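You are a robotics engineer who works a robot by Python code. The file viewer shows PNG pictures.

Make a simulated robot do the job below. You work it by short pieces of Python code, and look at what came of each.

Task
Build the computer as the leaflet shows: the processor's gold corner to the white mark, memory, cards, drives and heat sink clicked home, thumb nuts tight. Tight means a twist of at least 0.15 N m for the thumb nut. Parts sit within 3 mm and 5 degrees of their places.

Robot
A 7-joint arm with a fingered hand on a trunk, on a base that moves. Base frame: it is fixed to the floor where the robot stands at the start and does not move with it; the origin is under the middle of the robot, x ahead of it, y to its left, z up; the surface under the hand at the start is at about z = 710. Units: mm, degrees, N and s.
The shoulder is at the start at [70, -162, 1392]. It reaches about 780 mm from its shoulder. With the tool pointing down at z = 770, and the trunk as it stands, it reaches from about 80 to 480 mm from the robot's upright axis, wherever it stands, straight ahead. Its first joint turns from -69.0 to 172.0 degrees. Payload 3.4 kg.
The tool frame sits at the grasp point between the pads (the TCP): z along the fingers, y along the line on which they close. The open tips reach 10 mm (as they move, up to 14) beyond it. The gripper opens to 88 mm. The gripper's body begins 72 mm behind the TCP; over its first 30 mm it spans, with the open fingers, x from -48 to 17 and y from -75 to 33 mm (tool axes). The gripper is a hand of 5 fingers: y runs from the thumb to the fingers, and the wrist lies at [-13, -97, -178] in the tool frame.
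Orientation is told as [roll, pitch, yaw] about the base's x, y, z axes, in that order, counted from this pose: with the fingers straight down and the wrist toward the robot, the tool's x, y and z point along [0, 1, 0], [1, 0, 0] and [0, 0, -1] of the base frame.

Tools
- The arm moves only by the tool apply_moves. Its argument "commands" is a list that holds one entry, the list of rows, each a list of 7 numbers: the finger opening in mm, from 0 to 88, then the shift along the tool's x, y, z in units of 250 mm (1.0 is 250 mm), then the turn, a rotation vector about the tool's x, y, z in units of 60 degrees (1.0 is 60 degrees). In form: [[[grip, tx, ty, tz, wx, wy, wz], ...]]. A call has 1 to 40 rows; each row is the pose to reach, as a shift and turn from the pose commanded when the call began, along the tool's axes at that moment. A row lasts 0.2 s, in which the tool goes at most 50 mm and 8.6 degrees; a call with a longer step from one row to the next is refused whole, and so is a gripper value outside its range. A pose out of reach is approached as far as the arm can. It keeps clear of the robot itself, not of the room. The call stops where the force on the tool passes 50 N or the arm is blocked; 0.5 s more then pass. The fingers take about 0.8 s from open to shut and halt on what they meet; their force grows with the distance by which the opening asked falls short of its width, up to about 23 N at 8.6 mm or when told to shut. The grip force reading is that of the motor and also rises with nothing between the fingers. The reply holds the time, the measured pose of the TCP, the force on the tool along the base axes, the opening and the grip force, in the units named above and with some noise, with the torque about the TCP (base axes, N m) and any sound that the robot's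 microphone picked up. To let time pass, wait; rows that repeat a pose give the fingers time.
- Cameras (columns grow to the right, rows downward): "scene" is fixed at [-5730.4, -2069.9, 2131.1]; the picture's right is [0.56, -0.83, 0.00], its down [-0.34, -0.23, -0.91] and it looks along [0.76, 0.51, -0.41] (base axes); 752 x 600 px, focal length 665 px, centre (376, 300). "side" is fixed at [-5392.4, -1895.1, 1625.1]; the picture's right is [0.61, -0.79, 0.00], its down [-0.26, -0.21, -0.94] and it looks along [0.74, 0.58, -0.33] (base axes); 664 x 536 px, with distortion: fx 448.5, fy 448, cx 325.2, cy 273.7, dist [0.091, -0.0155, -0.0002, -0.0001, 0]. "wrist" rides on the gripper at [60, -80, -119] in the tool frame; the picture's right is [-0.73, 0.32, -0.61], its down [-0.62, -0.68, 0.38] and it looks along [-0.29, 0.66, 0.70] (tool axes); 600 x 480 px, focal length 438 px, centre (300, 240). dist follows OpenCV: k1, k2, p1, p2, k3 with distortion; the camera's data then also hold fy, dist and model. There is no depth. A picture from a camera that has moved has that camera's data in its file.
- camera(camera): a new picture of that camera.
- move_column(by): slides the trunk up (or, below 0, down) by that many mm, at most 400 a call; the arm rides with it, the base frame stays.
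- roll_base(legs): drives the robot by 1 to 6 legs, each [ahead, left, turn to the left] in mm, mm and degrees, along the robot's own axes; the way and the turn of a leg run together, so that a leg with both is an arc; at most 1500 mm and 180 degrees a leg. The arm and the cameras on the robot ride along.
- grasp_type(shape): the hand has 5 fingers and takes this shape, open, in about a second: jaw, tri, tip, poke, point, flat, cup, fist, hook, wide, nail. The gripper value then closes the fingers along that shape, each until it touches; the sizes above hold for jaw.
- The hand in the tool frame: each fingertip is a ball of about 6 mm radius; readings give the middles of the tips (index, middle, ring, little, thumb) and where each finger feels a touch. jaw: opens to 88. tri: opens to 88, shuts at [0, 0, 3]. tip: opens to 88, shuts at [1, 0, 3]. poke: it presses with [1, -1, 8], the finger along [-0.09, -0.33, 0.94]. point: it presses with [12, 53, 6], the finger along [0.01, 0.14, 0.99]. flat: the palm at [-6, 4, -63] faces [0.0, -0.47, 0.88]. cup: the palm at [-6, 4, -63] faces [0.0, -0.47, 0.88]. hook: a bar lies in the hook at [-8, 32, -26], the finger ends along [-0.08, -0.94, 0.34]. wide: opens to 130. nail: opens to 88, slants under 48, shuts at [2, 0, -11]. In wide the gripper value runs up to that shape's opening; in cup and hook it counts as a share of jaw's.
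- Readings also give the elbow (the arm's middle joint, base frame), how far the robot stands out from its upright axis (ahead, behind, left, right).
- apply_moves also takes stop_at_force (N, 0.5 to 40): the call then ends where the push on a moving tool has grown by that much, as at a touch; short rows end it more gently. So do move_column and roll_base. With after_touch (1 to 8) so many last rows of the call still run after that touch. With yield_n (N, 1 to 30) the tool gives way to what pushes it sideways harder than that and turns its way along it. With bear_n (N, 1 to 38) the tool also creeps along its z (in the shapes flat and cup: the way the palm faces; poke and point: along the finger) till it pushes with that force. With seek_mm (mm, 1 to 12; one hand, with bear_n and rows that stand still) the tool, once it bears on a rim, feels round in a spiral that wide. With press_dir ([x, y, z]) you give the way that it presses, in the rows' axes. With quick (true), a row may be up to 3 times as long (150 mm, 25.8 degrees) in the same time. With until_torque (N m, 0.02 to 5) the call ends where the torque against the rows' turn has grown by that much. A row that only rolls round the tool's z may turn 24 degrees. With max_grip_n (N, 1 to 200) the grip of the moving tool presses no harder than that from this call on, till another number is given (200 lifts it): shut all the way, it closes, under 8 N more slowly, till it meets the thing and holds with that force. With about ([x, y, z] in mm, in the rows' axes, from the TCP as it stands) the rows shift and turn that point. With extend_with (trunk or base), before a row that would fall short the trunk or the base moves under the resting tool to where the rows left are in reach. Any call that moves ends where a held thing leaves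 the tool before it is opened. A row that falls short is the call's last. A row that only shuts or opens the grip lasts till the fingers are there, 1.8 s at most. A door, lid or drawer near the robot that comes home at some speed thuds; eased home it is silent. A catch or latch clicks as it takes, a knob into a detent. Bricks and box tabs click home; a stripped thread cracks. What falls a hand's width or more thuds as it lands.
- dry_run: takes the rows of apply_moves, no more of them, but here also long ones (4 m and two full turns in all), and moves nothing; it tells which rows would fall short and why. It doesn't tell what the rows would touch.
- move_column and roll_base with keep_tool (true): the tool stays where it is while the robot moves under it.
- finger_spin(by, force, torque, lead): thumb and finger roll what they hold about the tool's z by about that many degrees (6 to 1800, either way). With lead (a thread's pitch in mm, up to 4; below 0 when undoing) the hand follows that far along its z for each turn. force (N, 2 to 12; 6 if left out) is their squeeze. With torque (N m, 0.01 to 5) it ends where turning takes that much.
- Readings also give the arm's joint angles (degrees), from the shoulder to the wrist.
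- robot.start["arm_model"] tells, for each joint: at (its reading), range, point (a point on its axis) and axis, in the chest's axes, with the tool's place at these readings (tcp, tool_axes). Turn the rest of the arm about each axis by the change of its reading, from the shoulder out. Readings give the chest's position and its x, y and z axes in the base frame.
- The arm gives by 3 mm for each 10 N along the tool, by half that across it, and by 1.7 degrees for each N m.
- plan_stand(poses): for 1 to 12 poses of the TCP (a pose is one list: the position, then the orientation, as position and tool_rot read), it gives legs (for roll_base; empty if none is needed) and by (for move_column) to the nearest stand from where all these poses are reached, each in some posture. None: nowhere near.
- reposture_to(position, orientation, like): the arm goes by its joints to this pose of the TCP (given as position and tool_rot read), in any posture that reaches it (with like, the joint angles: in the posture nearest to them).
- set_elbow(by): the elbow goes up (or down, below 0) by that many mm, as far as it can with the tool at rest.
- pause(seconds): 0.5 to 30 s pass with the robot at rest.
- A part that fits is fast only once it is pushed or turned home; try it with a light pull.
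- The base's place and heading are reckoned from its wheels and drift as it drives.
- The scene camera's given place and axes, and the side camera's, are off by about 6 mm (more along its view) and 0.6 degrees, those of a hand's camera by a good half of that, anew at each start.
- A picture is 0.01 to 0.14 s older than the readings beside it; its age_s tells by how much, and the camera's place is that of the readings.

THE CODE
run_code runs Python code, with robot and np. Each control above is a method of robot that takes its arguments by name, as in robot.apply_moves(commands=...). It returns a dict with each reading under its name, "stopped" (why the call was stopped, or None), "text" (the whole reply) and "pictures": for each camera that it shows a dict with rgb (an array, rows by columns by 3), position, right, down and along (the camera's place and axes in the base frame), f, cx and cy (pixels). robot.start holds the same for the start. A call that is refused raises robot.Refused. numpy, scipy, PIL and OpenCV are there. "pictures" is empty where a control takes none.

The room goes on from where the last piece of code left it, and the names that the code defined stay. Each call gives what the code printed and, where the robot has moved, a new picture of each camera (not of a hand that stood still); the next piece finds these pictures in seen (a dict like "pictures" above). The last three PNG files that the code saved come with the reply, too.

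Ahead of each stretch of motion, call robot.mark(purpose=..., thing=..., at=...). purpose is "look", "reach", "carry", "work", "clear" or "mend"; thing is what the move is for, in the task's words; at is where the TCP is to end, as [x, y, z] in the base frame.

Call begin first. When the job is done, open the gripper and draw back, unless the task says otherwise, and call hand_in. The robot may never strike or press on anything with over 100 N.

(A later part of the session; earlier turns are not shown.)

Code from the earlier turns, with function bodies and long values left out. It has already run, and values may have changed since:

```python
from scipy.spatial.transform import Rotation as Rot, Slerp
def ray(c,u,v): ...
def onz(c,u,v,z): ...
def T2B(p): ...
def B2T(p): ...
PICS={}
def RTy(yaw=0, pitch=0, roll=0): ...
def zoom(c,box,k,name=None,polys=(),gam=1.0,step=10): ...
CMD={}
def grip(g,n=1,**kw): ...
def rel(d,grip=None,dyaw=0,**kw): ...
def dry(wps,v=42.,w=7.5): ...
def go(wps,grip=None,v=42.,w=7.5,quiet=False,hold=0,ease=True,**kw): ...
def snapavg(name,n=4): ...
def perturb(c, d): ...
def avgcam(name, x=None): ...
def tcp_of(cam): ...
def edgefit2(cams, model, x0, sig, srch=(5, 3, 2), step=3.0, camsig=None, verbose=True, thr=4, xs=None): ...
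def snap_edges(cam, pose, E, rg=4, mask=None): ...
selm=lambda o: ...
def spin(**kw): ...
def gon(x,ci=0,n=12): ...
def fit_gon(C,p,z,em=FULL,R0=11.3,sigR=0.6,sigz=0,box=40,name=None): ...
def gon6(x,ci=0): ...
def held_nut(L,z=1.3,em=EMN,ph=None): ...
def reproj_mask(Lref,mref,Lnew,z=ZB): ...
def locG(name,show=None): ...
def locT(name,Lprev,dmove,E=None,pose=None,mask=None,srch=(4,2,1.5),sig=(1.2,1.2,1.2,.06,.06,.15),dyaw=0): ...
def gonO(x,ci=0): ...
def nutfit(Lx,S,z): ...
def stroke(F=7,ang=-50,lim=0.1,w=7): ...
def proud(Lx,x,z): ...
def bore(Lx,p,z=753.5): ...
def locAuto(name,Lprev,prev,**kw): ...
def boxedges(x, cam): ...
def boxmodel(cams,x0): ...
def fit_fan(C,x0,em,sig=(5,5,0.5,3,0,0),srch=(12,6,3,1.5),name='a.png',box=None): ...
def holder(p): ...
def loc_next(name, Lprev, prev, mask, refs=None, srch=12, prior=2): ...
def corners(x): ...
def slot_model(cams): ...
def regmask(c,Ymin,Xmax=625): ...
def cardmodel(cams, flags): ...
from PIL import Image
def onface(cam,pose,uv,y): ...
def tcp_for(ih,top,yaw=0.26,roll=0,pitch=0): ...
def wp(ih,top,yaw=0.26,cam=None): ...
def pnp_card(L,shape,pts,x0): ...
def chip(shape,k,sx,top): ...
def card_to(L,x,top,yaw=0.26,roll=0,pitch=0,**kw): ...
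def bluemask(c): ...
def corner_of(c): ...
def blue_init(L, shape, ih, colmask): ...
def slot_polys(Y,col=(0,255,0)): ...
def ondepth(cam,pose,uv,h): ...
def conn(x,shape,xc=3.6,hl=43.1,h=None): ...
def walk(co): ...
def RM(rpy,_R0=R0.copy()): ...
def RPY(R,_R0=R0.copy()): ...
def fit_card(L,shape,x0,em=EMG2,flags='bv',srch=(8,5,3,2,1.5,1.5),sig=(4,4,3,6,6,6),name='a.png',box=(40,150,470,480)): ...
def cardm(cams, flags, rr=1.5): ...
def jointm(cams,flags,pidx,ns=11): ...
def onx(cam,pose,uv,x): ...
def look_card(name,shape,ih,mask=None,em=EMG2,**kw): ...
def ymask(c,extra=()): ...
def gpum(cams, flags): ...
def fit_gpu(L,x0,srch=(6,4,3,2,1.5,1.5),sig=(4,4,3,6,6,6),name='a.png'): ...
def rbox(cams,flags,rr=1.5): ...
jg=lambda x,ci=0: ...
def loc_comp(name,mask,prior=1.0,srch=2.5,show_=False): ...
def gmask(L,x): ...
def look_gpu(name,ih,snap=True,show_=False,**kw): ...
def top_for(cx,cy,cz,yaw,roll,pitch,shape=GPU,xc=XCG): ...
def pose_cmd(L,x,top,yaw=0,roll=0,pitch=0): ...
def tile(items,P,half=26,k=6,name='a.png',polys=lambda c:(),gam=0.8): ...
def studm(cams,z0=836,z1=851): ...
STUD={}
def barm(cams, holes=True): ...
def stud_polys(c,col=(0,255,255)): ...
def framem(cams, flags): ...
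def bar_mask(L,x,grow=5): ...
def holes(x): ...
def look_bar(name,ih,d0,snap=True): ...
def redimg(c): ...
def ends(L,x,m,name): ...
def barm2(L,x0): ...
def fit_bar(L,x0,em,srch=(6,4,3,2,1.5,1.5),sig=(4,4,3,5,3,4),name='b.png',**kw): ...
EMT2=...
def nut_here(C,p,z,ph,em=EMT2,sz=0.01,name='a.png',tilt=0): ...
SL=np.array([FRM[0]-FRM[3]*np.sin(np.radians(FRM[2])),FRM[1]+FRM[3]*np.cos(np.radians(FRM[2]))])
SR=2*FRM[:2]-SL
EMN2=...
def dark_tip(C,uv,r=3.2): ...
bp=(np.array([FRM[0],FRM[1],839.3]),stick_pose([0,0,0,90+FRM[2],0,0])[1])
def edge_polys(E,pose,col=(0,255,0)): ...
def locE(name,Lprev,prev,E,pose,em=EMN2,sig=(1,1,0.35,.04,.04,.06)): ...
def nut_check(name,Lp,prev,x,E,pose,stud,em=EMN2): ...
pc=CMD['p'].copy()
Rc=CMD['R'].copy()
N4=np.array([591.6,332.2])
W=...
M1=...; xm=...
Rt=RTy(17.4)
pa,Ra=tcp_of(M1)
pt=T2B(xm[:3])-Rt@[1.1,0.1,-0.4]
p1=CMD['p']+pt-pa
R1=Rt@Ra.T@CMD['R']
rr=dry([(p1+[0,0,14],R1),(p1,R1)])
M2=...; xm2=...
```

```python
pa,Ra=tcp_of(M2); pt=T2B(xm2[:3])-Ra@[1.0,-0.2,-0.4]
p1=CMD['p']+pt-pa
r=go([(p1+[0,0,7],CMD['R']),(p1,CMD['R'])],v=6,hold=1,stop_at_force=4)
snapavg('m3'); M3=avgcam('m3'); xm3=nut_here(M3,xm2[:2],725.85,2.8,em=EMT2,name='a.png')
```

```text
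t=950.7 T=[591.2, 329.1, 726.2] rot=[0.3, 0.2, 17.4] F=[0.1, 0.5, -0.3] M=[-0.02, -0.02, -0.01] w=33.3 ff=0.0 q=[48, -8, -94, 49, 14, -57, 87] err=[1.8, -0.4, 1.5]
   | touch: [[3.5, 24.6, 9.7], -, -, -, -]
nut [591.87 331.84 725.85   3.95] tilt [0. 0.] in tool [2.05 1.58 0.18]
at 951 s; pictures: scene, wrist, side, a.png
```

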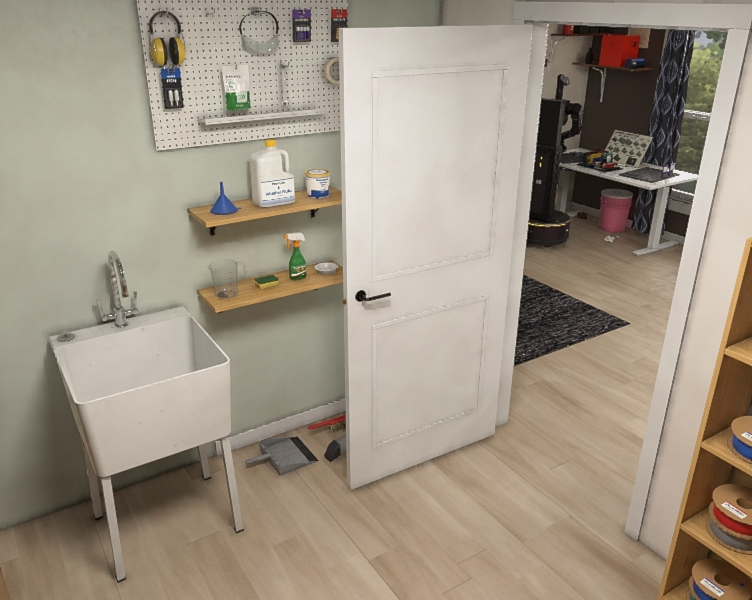

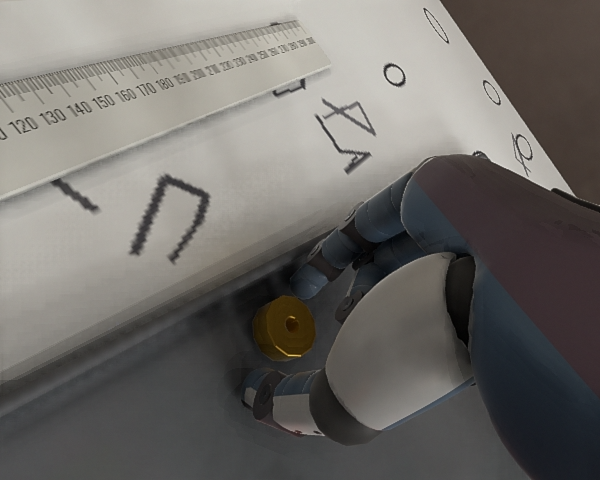

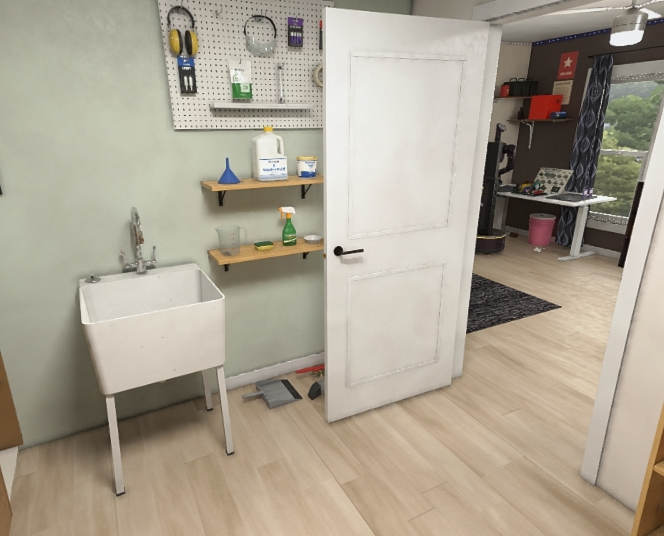

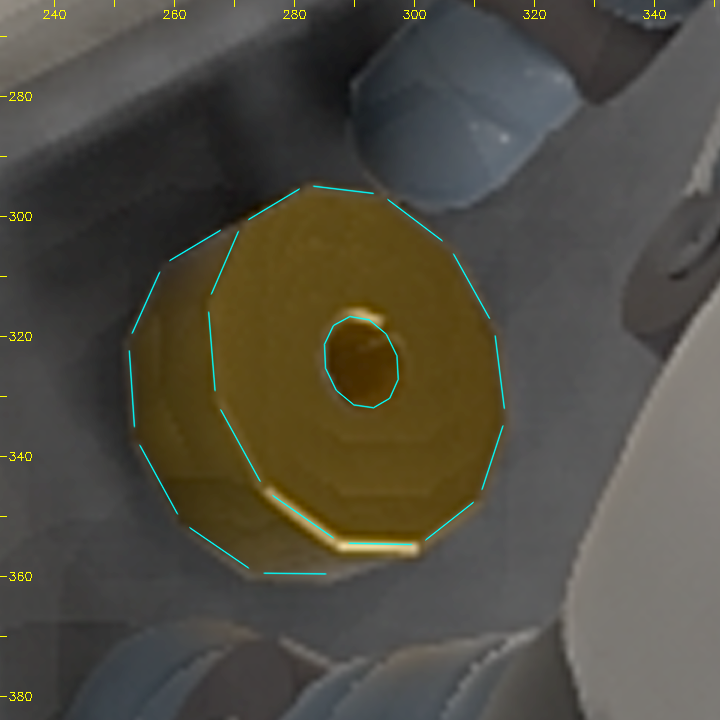

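```python
r=go([(CMD['p']+CMD['R']@[0.9,0.2,0.0],CMD['R'],26)],quiet=True)
r=grip(0,n=2,max_grip_n=7)
print(SL,SR)
robot.mark(purpose='carry',thing='thumb nut',at=T2B([*SR,854]).tolist())
pc=CMD['p'].copy(); Rc=CMD['R'].copy()
W=[(pc+[0,0,25],Rc),(T2B([600,230,815]),RTy(17)),(T2B([625,30,893]),RTy(13)),(T2B([SR[0]-4,SR[1]+25,895]),RTy(10)),(T2B([SR[0]-2.5,SR[1]-2,880]),RTy(10))]
rr=dry(W+[(T2B([SR[0],SR[1],848]),RTy(10))])
if 'every row' in rr['text'] and r['width']>12:
    r=go(W,v=32,hold=2)
    snapavg('m4'); M4=perturb(avgcam('m4'),[0.9,0.7,-0.4,0,0,-0.28])
    pa,Ra=tcp_of(M4); o_=B2T(pa+Ra@[1.5,-0.5,-0.5]); xm4=nut_here(M4,o_,o_[2],(3.5-17.4+10)%30,em=EMN2,sz=0.4,tilt=4,name='b.png')
    zoom(M4,(120,170,520,480),3,'a.png',gam=0.7,polys=[([a,b],(0,255,255)) for k in 'LR' for a,b in studm([M4],839.3,850.4)(np.r_[STUD[k][:2],2.4],0)],step=20);
```

```text
t=952.7 T=[590.4, 330.7, 725.6] rot=[0.3, 0.2, 17.3] F=[0.9, 0.3, 0.3] M=[0.01, -0.02, 0.0] w=18.1 ff=7.2 q=[48, -8, -93, 48, 14, -57, 86]
   | mean force: [0.16, -0.48, 0.38]
   | touch: [[-0.3, 10.0, 3.0], -, -, -, [0.0, -9.9, 1.8]]
[641.71194661 -40.38879881] [ 642.62620481 -177.78575704]
every row is in reach

t=957.7 T=[637.3, -182.0, 880.6] rot=[-0.3, 0.0, 9.9] F=[0.6, 0.2, -0.1] M=[0.0, -0.03, -0.01] w=17.2 ff=7.4 q=[50, 88, -87, 116, 28, -37, 71] err=[-2.8, -2.3, 0.6]
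   | mean force: [0.17, -0.05, -0.26]
   | touch: [[1.0, 10.4, 3.1], -, -, -, [1.3, -9.3, 1.4]]
nut [ 637.86 -178.17  881.61   21.03] tilt [-1.3  1.3] in tool [ 3.14  0.23 -0.62]
at 958 s; pictures: scene, wrist, side, b.png, a.png
```

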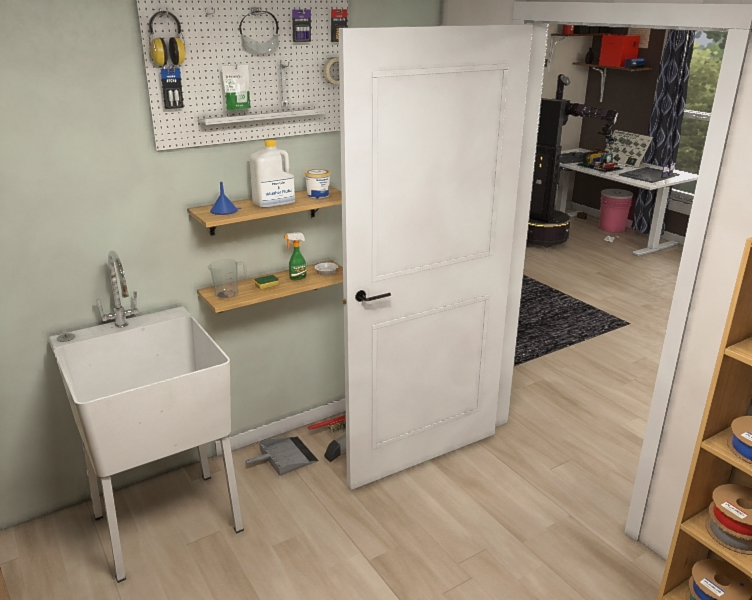

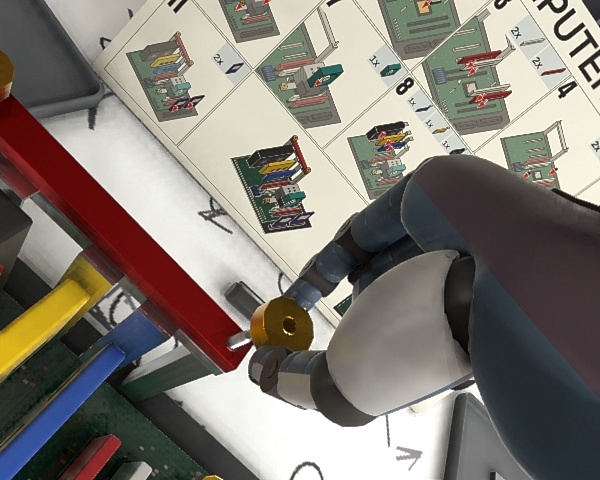

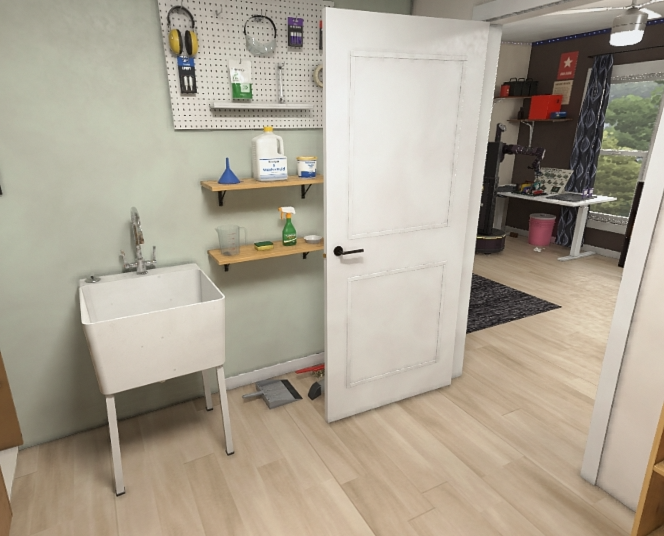

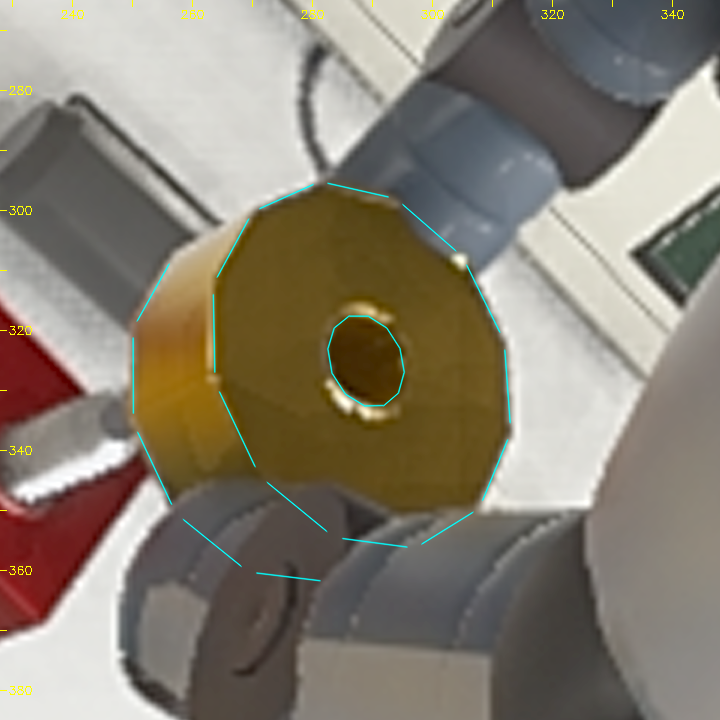

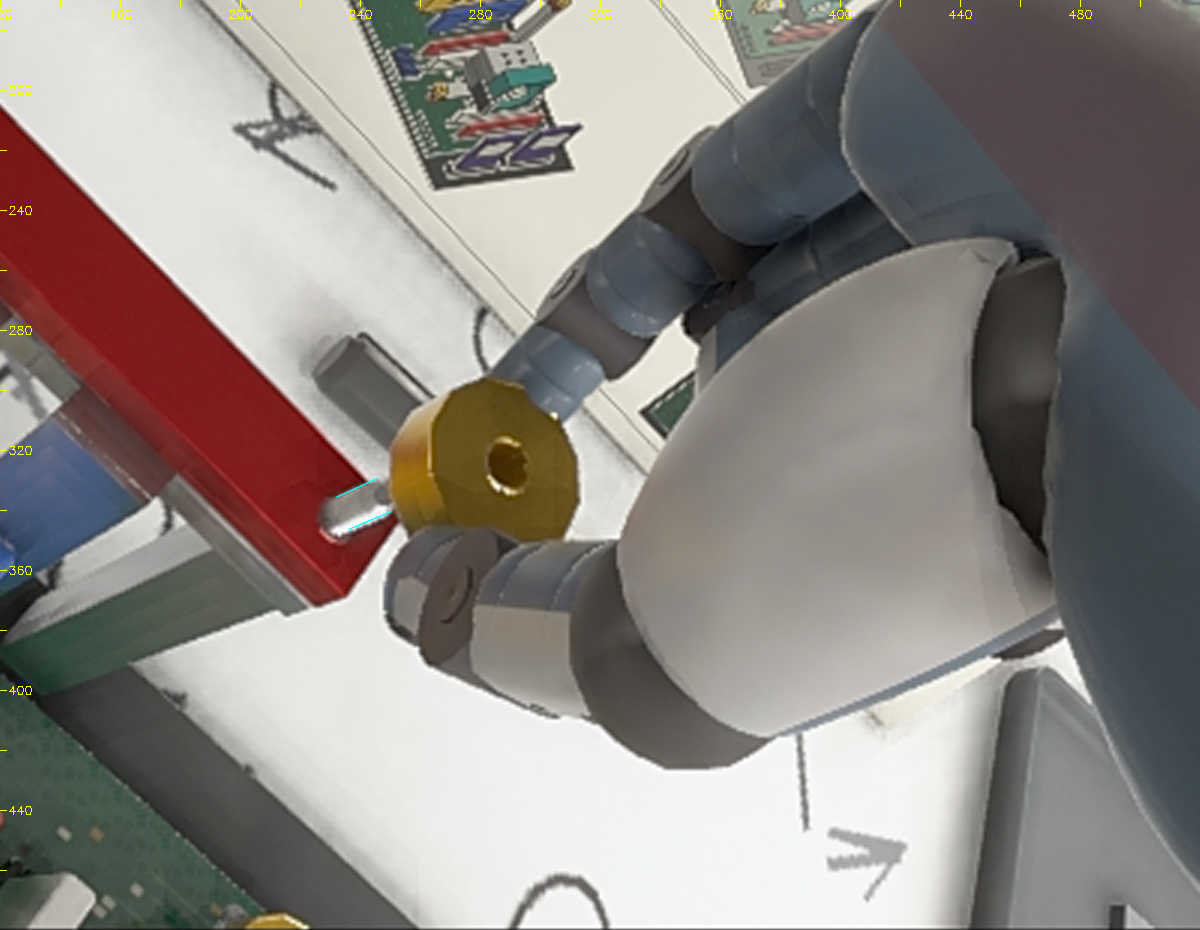

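```python
tuv=dark_tip(M4,(247.3,334.3)); ST_R=B2T(onz(M4,*tuv,850.4)); print(tuv,ST_R.round(2))
cl=[dict(M4,emask=EMN2)]; print(edgefit2(cl,studm(cl,841,848),[*ST_R[:2],2.35],[1,1,0.2],srch=(2,1.5),step=1))
E0=[([-76.2,-3,0],[-76.2,7,0],3),([-75,7.65,0],[-15,7.65,0],3),([-70,-7.65,0],[10,-7.65,0],3),([-10,7.65,0],[20,7.65,0],3),([-75,7.65,-8.4],[-52,7.65,-8.4],3)]
ER=snap_edges(M4,bp,E0)
zoom(M4,(60,150,290,400),5,'b.png',gam=0.7,polys=edge_polys(ER,bp)+[([T2B(ST_R)],(0,255,255))]);
```

```text
(np.float64(246.8), np.float64(335.1)) [ 642.4 -177.4  850.4]
edgefit2 [642.18, -177.56, 2.56] n 18 med 0.2 in 1.0
[ 642.17688552 -177.55773386    2.55803032]
at 958 s; pictures: b.png
```

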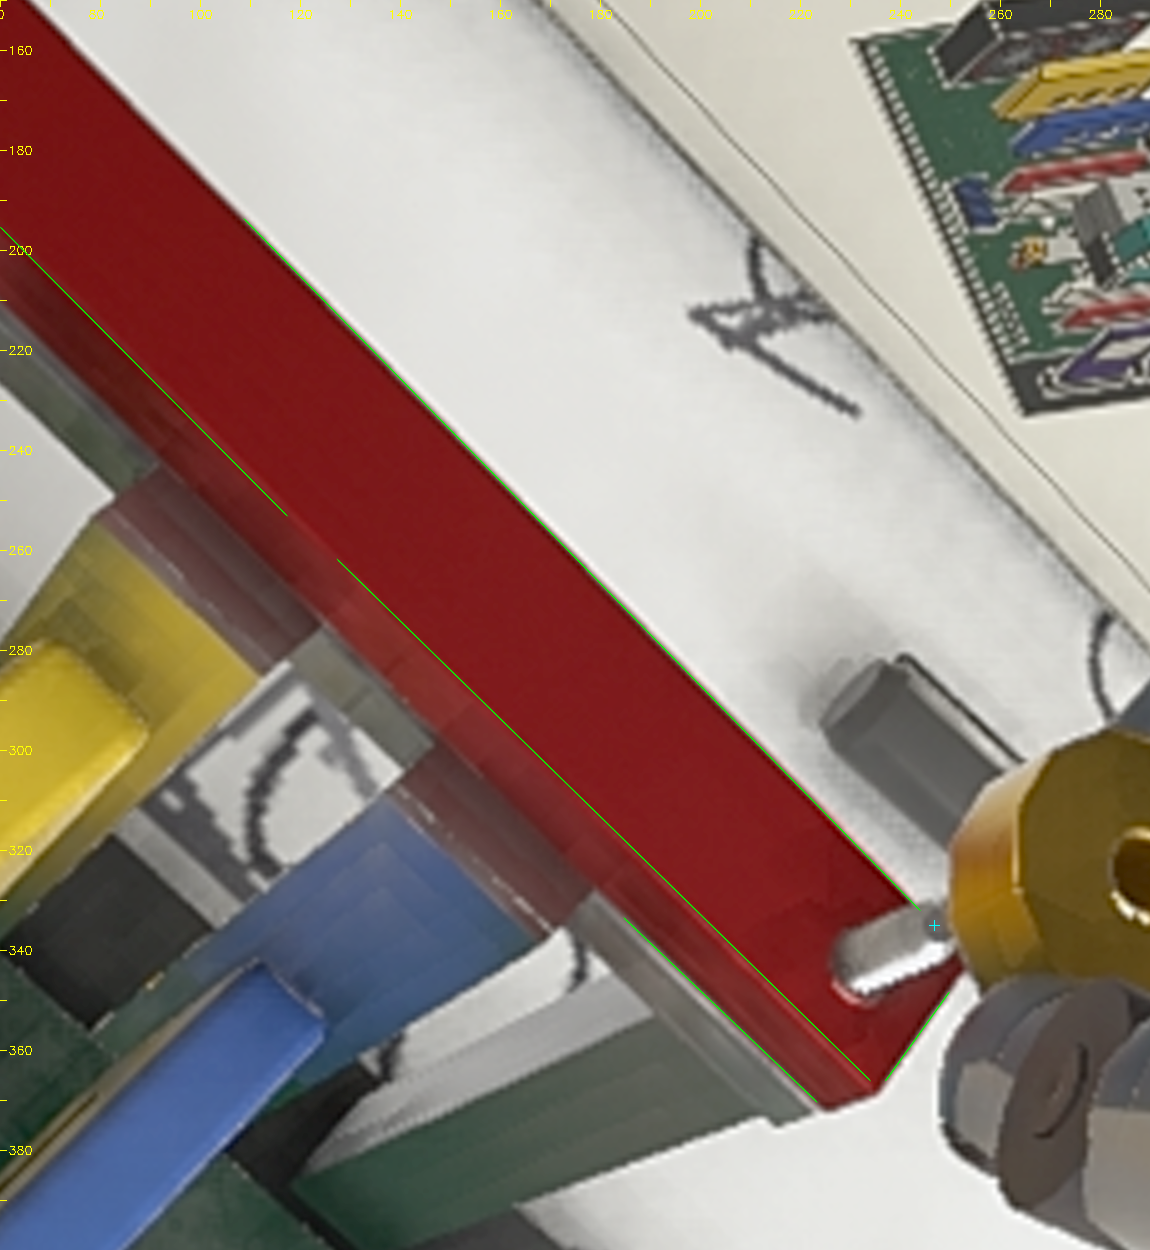

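```python
def onX(C,u,v,X):
    d=B2T(ray(C,u,v)); o=B2T(C['position']); return o+d*(X-o[0])/d[0]
def lift(C,a,b,X,pose=bp,rg=2):
    P=[onX(C,*q,X) for q in (a,b)]; print(np.round(P,1).tolist()); return (*[pose[1].T@(p-pose[0]) for p in P],rg)
E1=[lift(M4,(136,310.5),(104,337),627),lift(M4,(111,286),(90,306),627),lift(M4,(168,339.5),(130,359),627),lift(M4,(210,375),(170,390),635.2),lift(M4,(188,354),(150,372),635.2)]
ER2=ER[1:]+snap_edges(M4,bp,E1)
zoom(M4,(60,150,290,400),5,'b.png',gam=0.7,polys=edge_polys(ER2,bp));
ST_R=np.array([642.3,-177.5,850.4])
R_=Rot.from_euler('xy',xm4[6:8],degrees=True).as_matrix(); nb=xm4[:3]-R_[:,2]*11.5
d=ST_R+[0,0,1.8]-nb; print(d)
r=go([(CMD['p']+T2B(d)+[0,0,8],CMD['R']),(CMD['p']+T2B(d),CMD['R'])],v=7,hold=2,stop_at_force=3)
M5,xm5=nut_check('m5',M4,'m4',xm4,ER2,bp,ST_R)
zoom(M5,(40,150,330,420),4,'a.png',gam=0.7,polys=edge_polys(ER2,bp));
```

```text
[[627.0, -140.3, 830.3], [627.0, -141.0, 786.9]]
[[627.0, -126.8, 830.6], [627.0, -126.6, 802.2]]
[[627.0, -157.4, 831.4], [627.0, -156.7, 788.9]]
[[635.2, -184.6, 817.1], [635.2, -184.8, 772.7]]
[[635.2, -170.7, 816.9], [635.2, -170.8, 772.1]]
[  4.70309802   0.92503464 -17.91599734]
t=959.2 T=[644.7, -178.7, 861.9] rot=[-0.3, 0.0, 9.9] F=[0.1, -0.5, -0.2] M=[-0.02, 0.0, 0.01] w=17.9 ff=7.0 q=[49, 85, -87, 113, 26, -36, 73] err=[-0.1, 0.1, -0.2]
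   | mean force: [0.07, 0.11, -0.24]
   | touch: [[-0.2, 9.7, 2.8], -, -, -, [1.4, -10.9, 2.1]]
edgefit2 [0.0] n 480 med 0.23 in 0.97
[[-0.76  0.59 -0.16  0.    0.01 -0.01]]
nut [ 643.61 -175.29  863.09   19.46] tilt [-1.3 -0.3] in tool [ 2.9  -0.21 -0.69]
nut bottom - stud tip [1.37 1.94 1.2 ] TCP [ 644.31 -178.12  862.42]
at 959 s; pictures: scene, wrist, side, b.png, c.png, a.png
```

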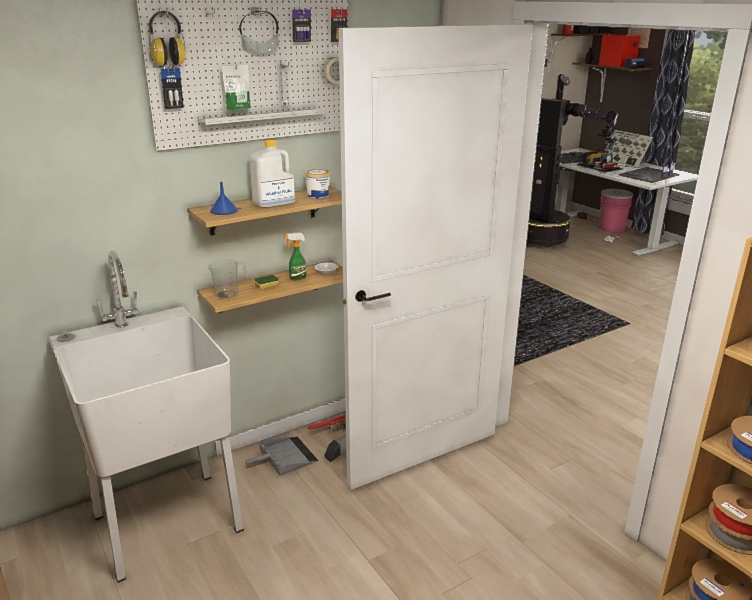

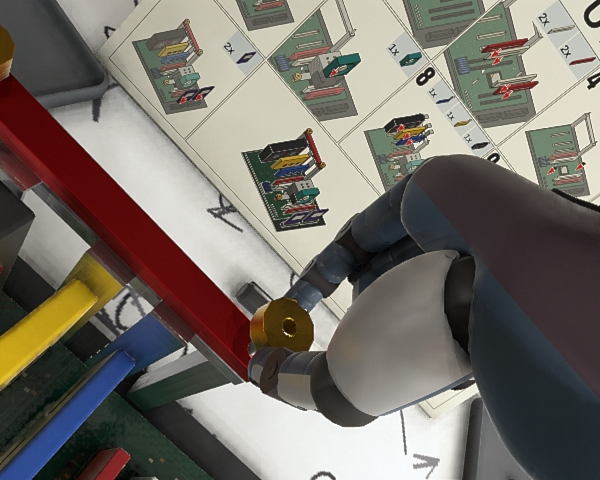

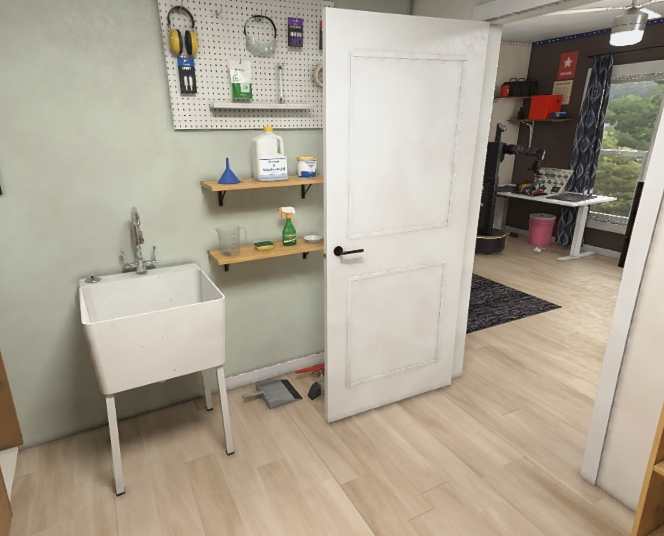

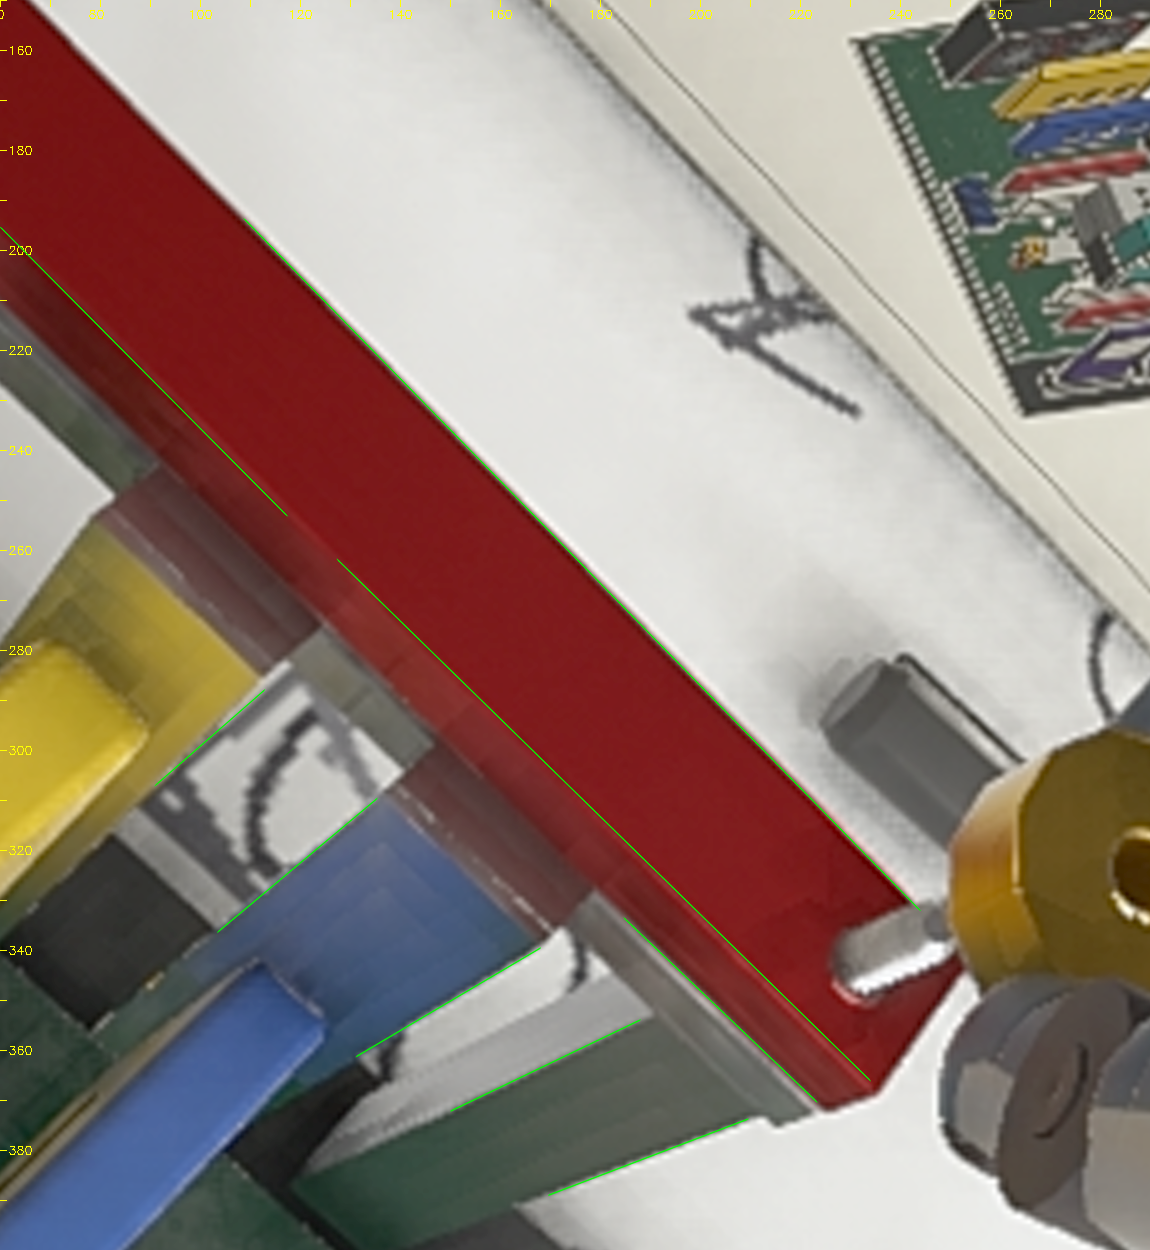

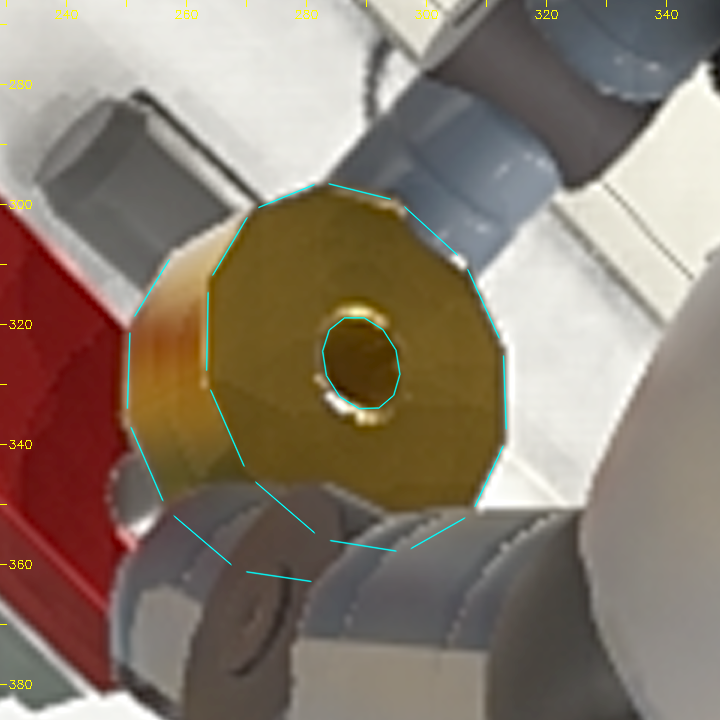

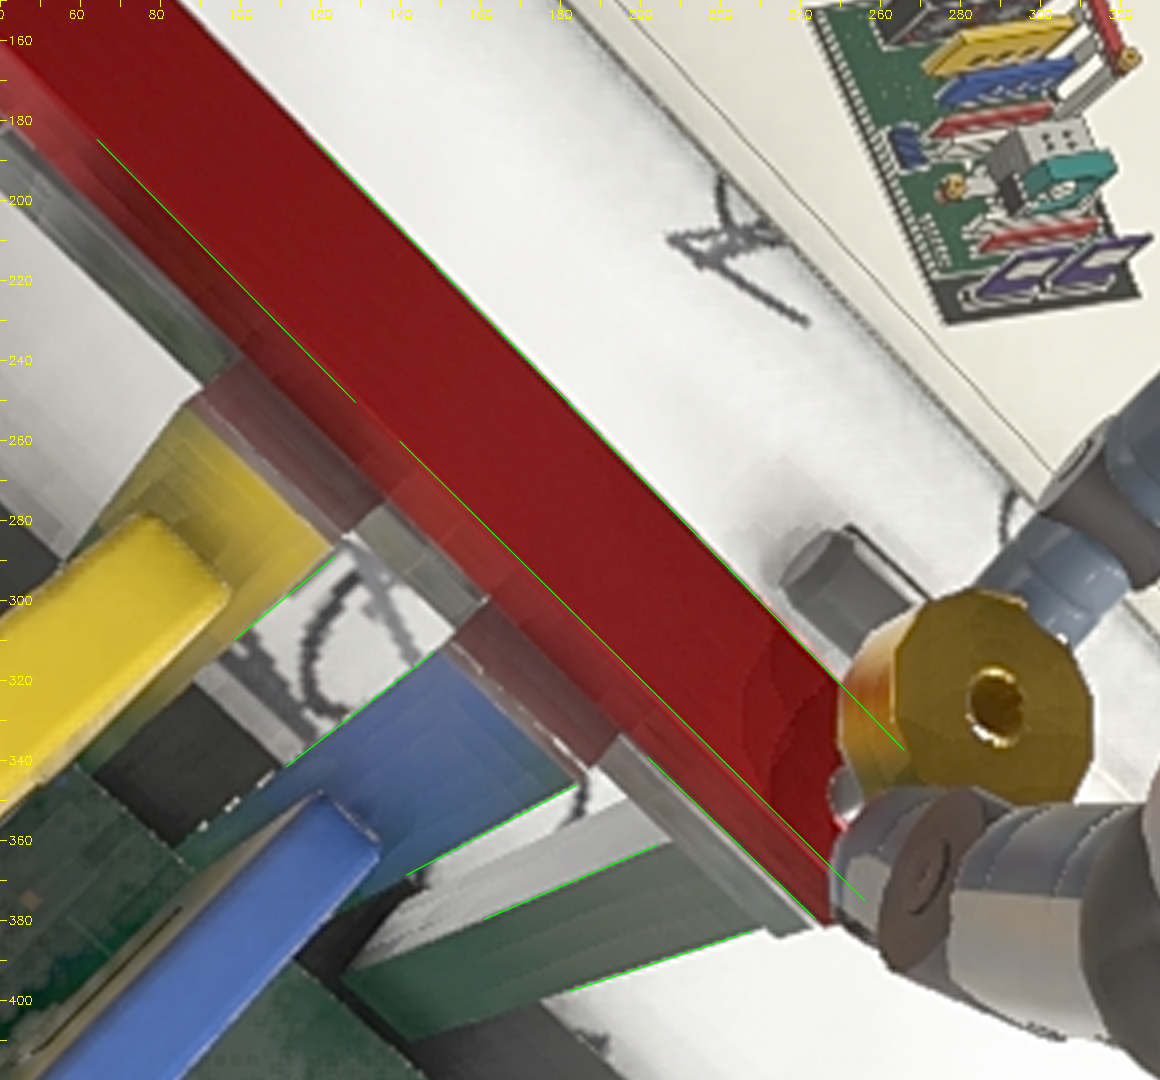

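```python
r=rel([-1.2,-1.7,0.0],hold=2)
M6,xm6=nut_check('m6',M5,'m5',xm5,ER2,bp,ST_R)
```

```text
t=959.9 T=[643.3, -181.7, 862.5] rot=[-0.3, 0.0, 9.9] F=[-0.4, -0.2, -0.7] M=[0.02, -0.04, -0.02] w=19.0 ff=6.9 q=[48, 86, -87, 113, 25, -36, 74] err=[-0.3, -1.2, 0.4]
   | mean force: [-0.55, -0.16, -0.23]
   | touch: [[-0.5, 9.5, 3.3], -, -, -, [1.0, -10.9, 2.5]]
edgefit2 [0.0] n 487 med 0.24 in 0.97
[[-0.21 -0.16 -0.46  0.    0.02  0.01]]
nut [ 642.22 -178.11  862.63   21.18] tilt [-1.9  0.5] in tool [ 2.11 -0.07 -0.8 ]
nut bottom - stud tip [-0.18 -0.99  0.74] TCP [ 642.64 -180.19  861.85]
at 960 s; pictures: scene, wrist, side, c.png
```

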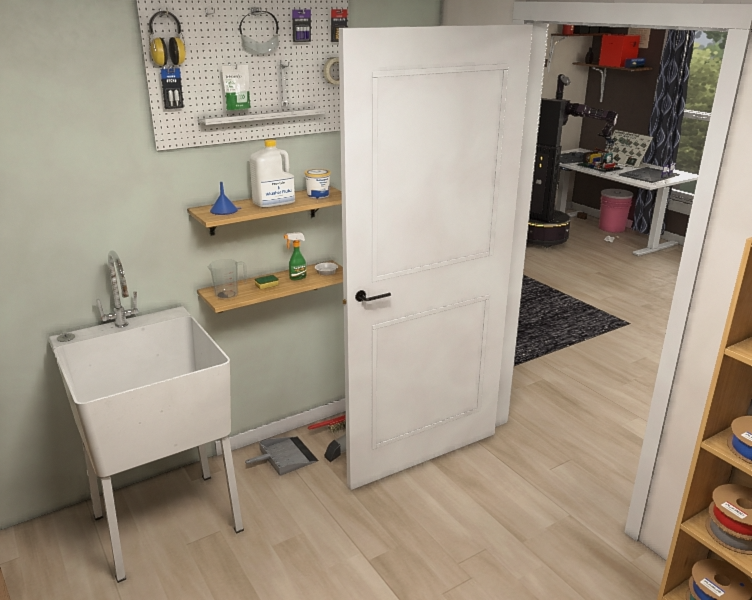

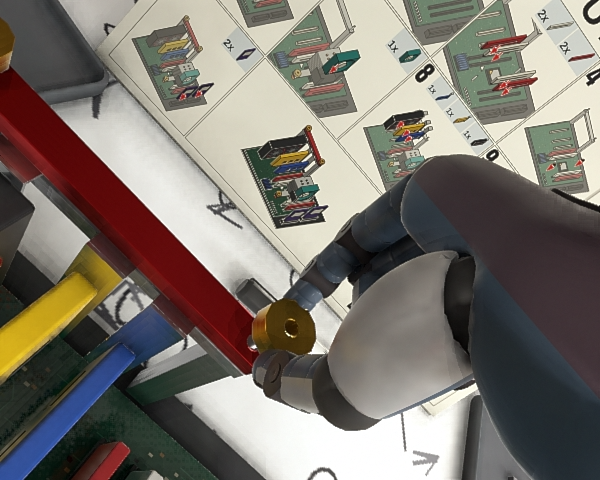

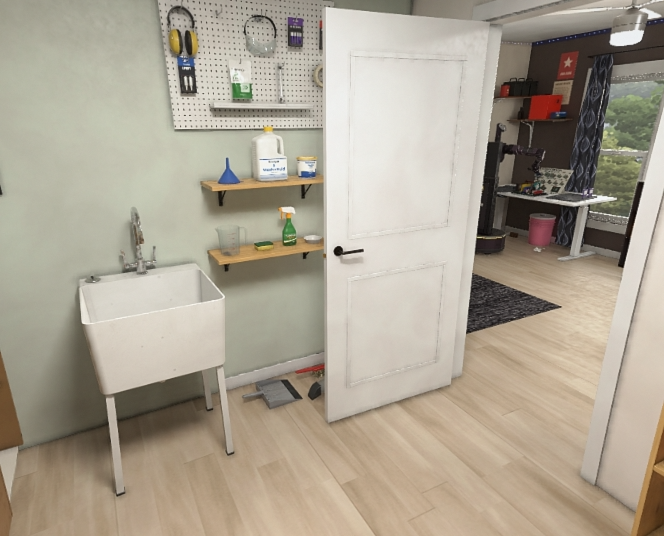

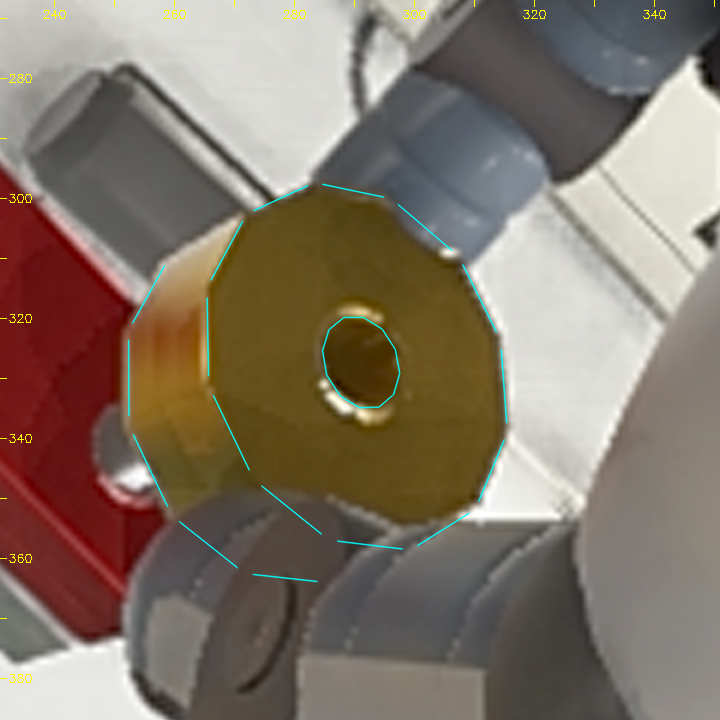

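```python
r=rel([0.1,0.7,0.0],quiet=True)
r=rel([0,0,0],hold=13,bear_n=2.5)
M7,xm7=nut_check('m7',M6,'m6',xm6,ER2,bp,ST_R)
```

```text
t=963.4 T=[643.6, -180.7, 852.0] rot=[-0.3, -0.1, 9.9] F=[0.6, -0.4, 2.3] M=[-0.02, -0.01, -0.02] w=18.0 ff=7.2 q=[47, 84, -87, 112, 23, -35, 75] err=[-0.1, -0.9, 0.0]
   | mean force: [0.13, -0.39, 0.22]
   | touch: [[0.0, 10.3, 3.1], -, -, -, [0.3, -11.0, 2.4]]
edgefit2 [0.0] n 487 med 0.23 in 0.98
[[ 0.92  0.3   0.26 -0.    0.   -0.03]]
nut [ 643.84 -178.37  852.72   21.19] tilt [-0.2  0.7] in tool [ 1.77  0.04 -0.96]
nut bottom - stud tip [ 1.41 -0.9  -9.18] TCP [ 644.09 -180.13  851.76]
at 963 s; pictures: scene, wrist, side, c.png
```

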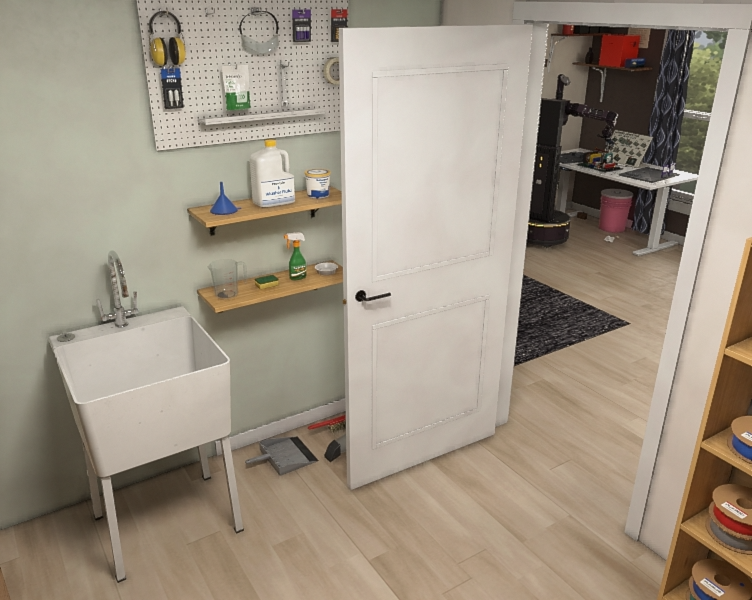

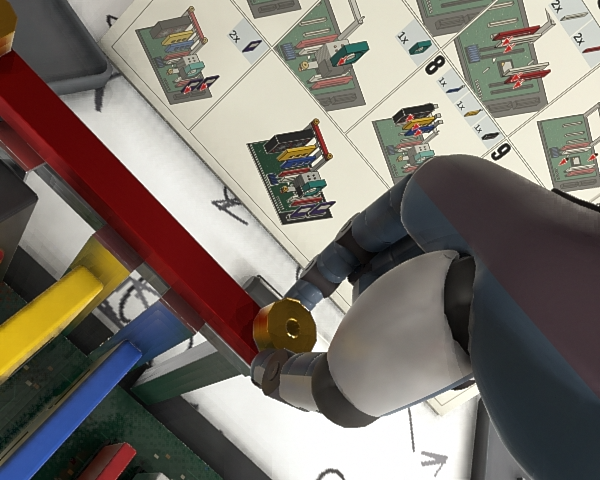

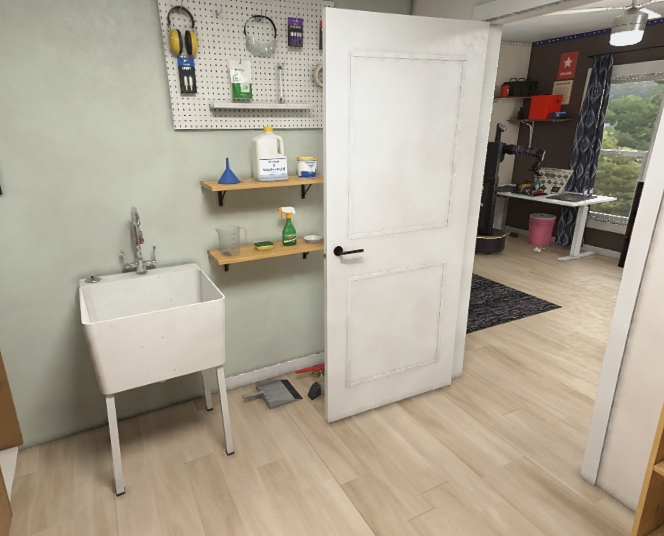

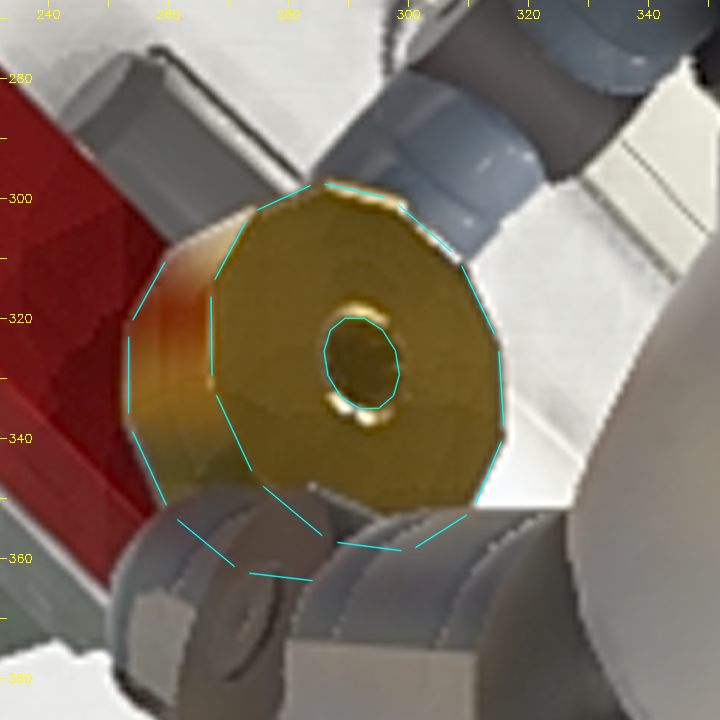

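```python
robot.mark(purpose='work',thing='thumb nut',at=[float(v) for v in CMD['p']+T2B([0,0,-3])])
r=spin(by=1300,force=8,lead=0.8)
snapavg('m8'); M8=locE('m8',M7,'m7',ER2,bp)
for ph in (5,15,25):
    x=nut_here(M8,np.array([643.5,-178.2]),850.3,ph,em=EMN2,sz=2,tilt=0,name='c.png')
```

```text
t=1022.7 T=[642.4, -180.8, 848.6] rot=[-0.3, 0.0, 9.9] F=[0.5, 0.0, -0.3] M=[-0.02, 0.01, -0.01] w=28.5 ff=0.1 q=[47, 84, -88, 111, 22, -35, 76]
   | fingers rolled: 1286.0
   | strokes: 30
edgefit2 [0.0] n 488 med 0.24 in 0.96
[[ 0.71 -0.42  0.16 -0.02  0.01  0.  ]]
nut [ 642.21 -177.36  851.75   -0.93] tilt [0. 0.] in tool [ 2.92 -1.07 -3.46]
nut [ 642.14 -177.33  851.78   20.02] tilt [0. 0.] in tool [ 2.95 -1.13 -3.5 ]
nut [ 642.3  -177.45  851.55   24.25] tilt [0. 0.] in tool [ 2.81 -0.99 -3.27]
at 1023 s; pictures: scene, wrist, side, c.png
```

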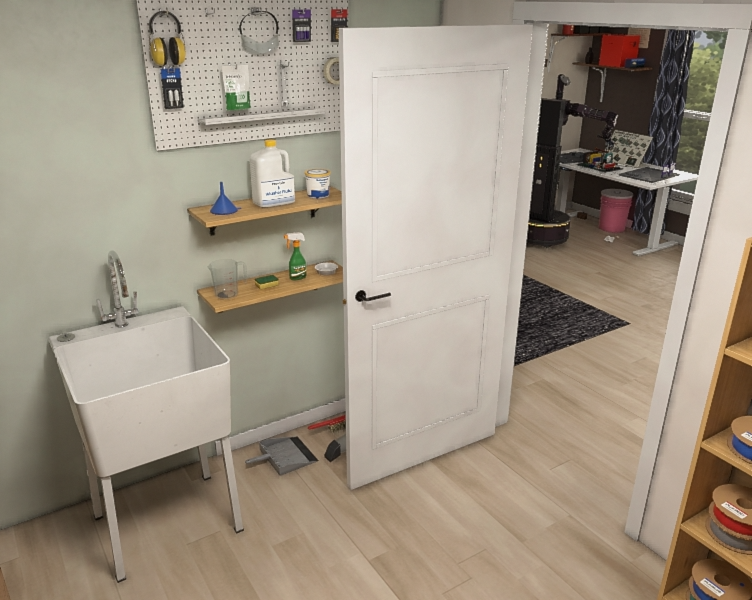

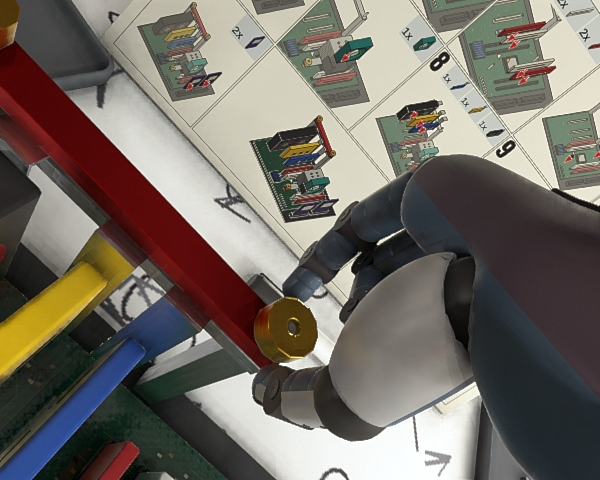

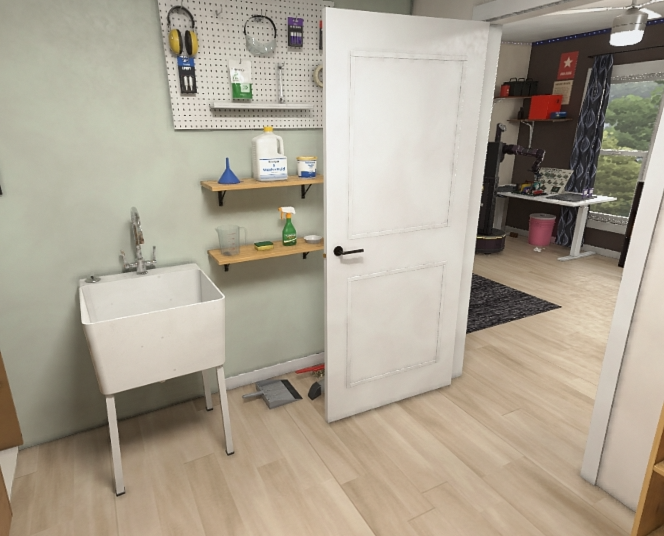

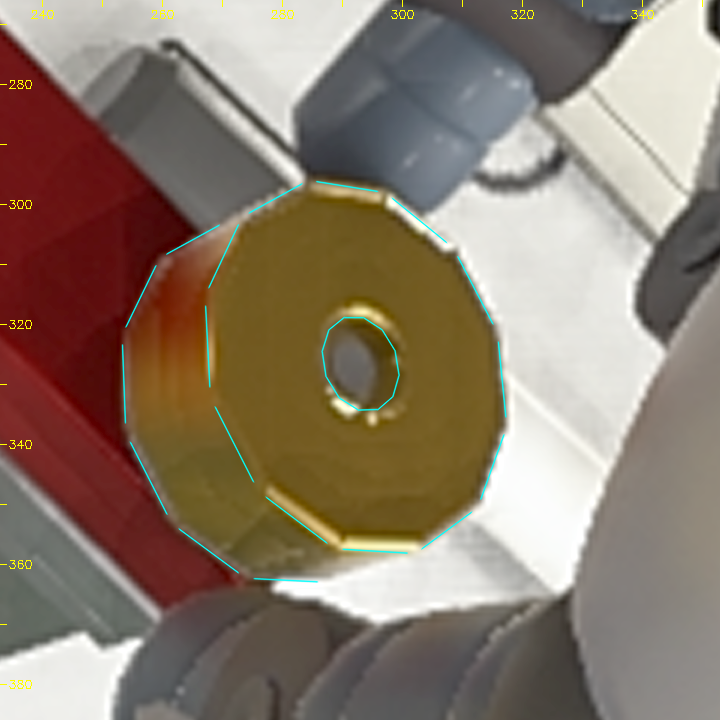

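```python
pa,Ra=tcp_of(M8)
r=rel(B2T(Ra@np.array([1.4,-0.3,-1.4])),quiet=True)
r=spin(by=450,force=9)
snapavg('m9'); M9=locE('m9',M8,'m8',ER2,bp)
for ph in (5,15,25):
    x=nut_here(M9,np.array([642.5,-177.6]),850.8,ph,em=EMN2,sz=2,tilt=0,name='c.png')
```

```text
t=1030.7 T=[643.7, -179.7, 851.2] rot=[-0.3, 0.0, 9.9] F=[0.8, 0.1, 0.1] M=[0.04, -0.02, -0.02] w=23.9 ff=0.1 q=[47, 84, -87, 112, 23, -35, 76]
   | mean force: [-0.32, -0.13, 0.13]
   | fingers rolled: 58.0
   | strokes: 2
   | stopped: it turns too hard, or the strokes slip, at about 0.14 N m
edgefit2 [0.0] n 236 med 0.66 in 0.81
[[-0.31  0.01  0.81 -0.01  0.   -0.07]]
nut [ 643.77 -178.6   852.05    9.47] tilt [0. 0.] in tool [ 0.37 -1.11  0.05]
nut [ 644.26 -177.95  850.86   14.65] tilt [0. 0.] in tool [ 0.93 -0.52  1.25]
nut [ 642.63 -177.21  850.12   25.  ] tilt [0. 0.] in tool [ 1.94 -2.    1.97]
at 1031 s; pictures: scene, wrist, side, c.png
```

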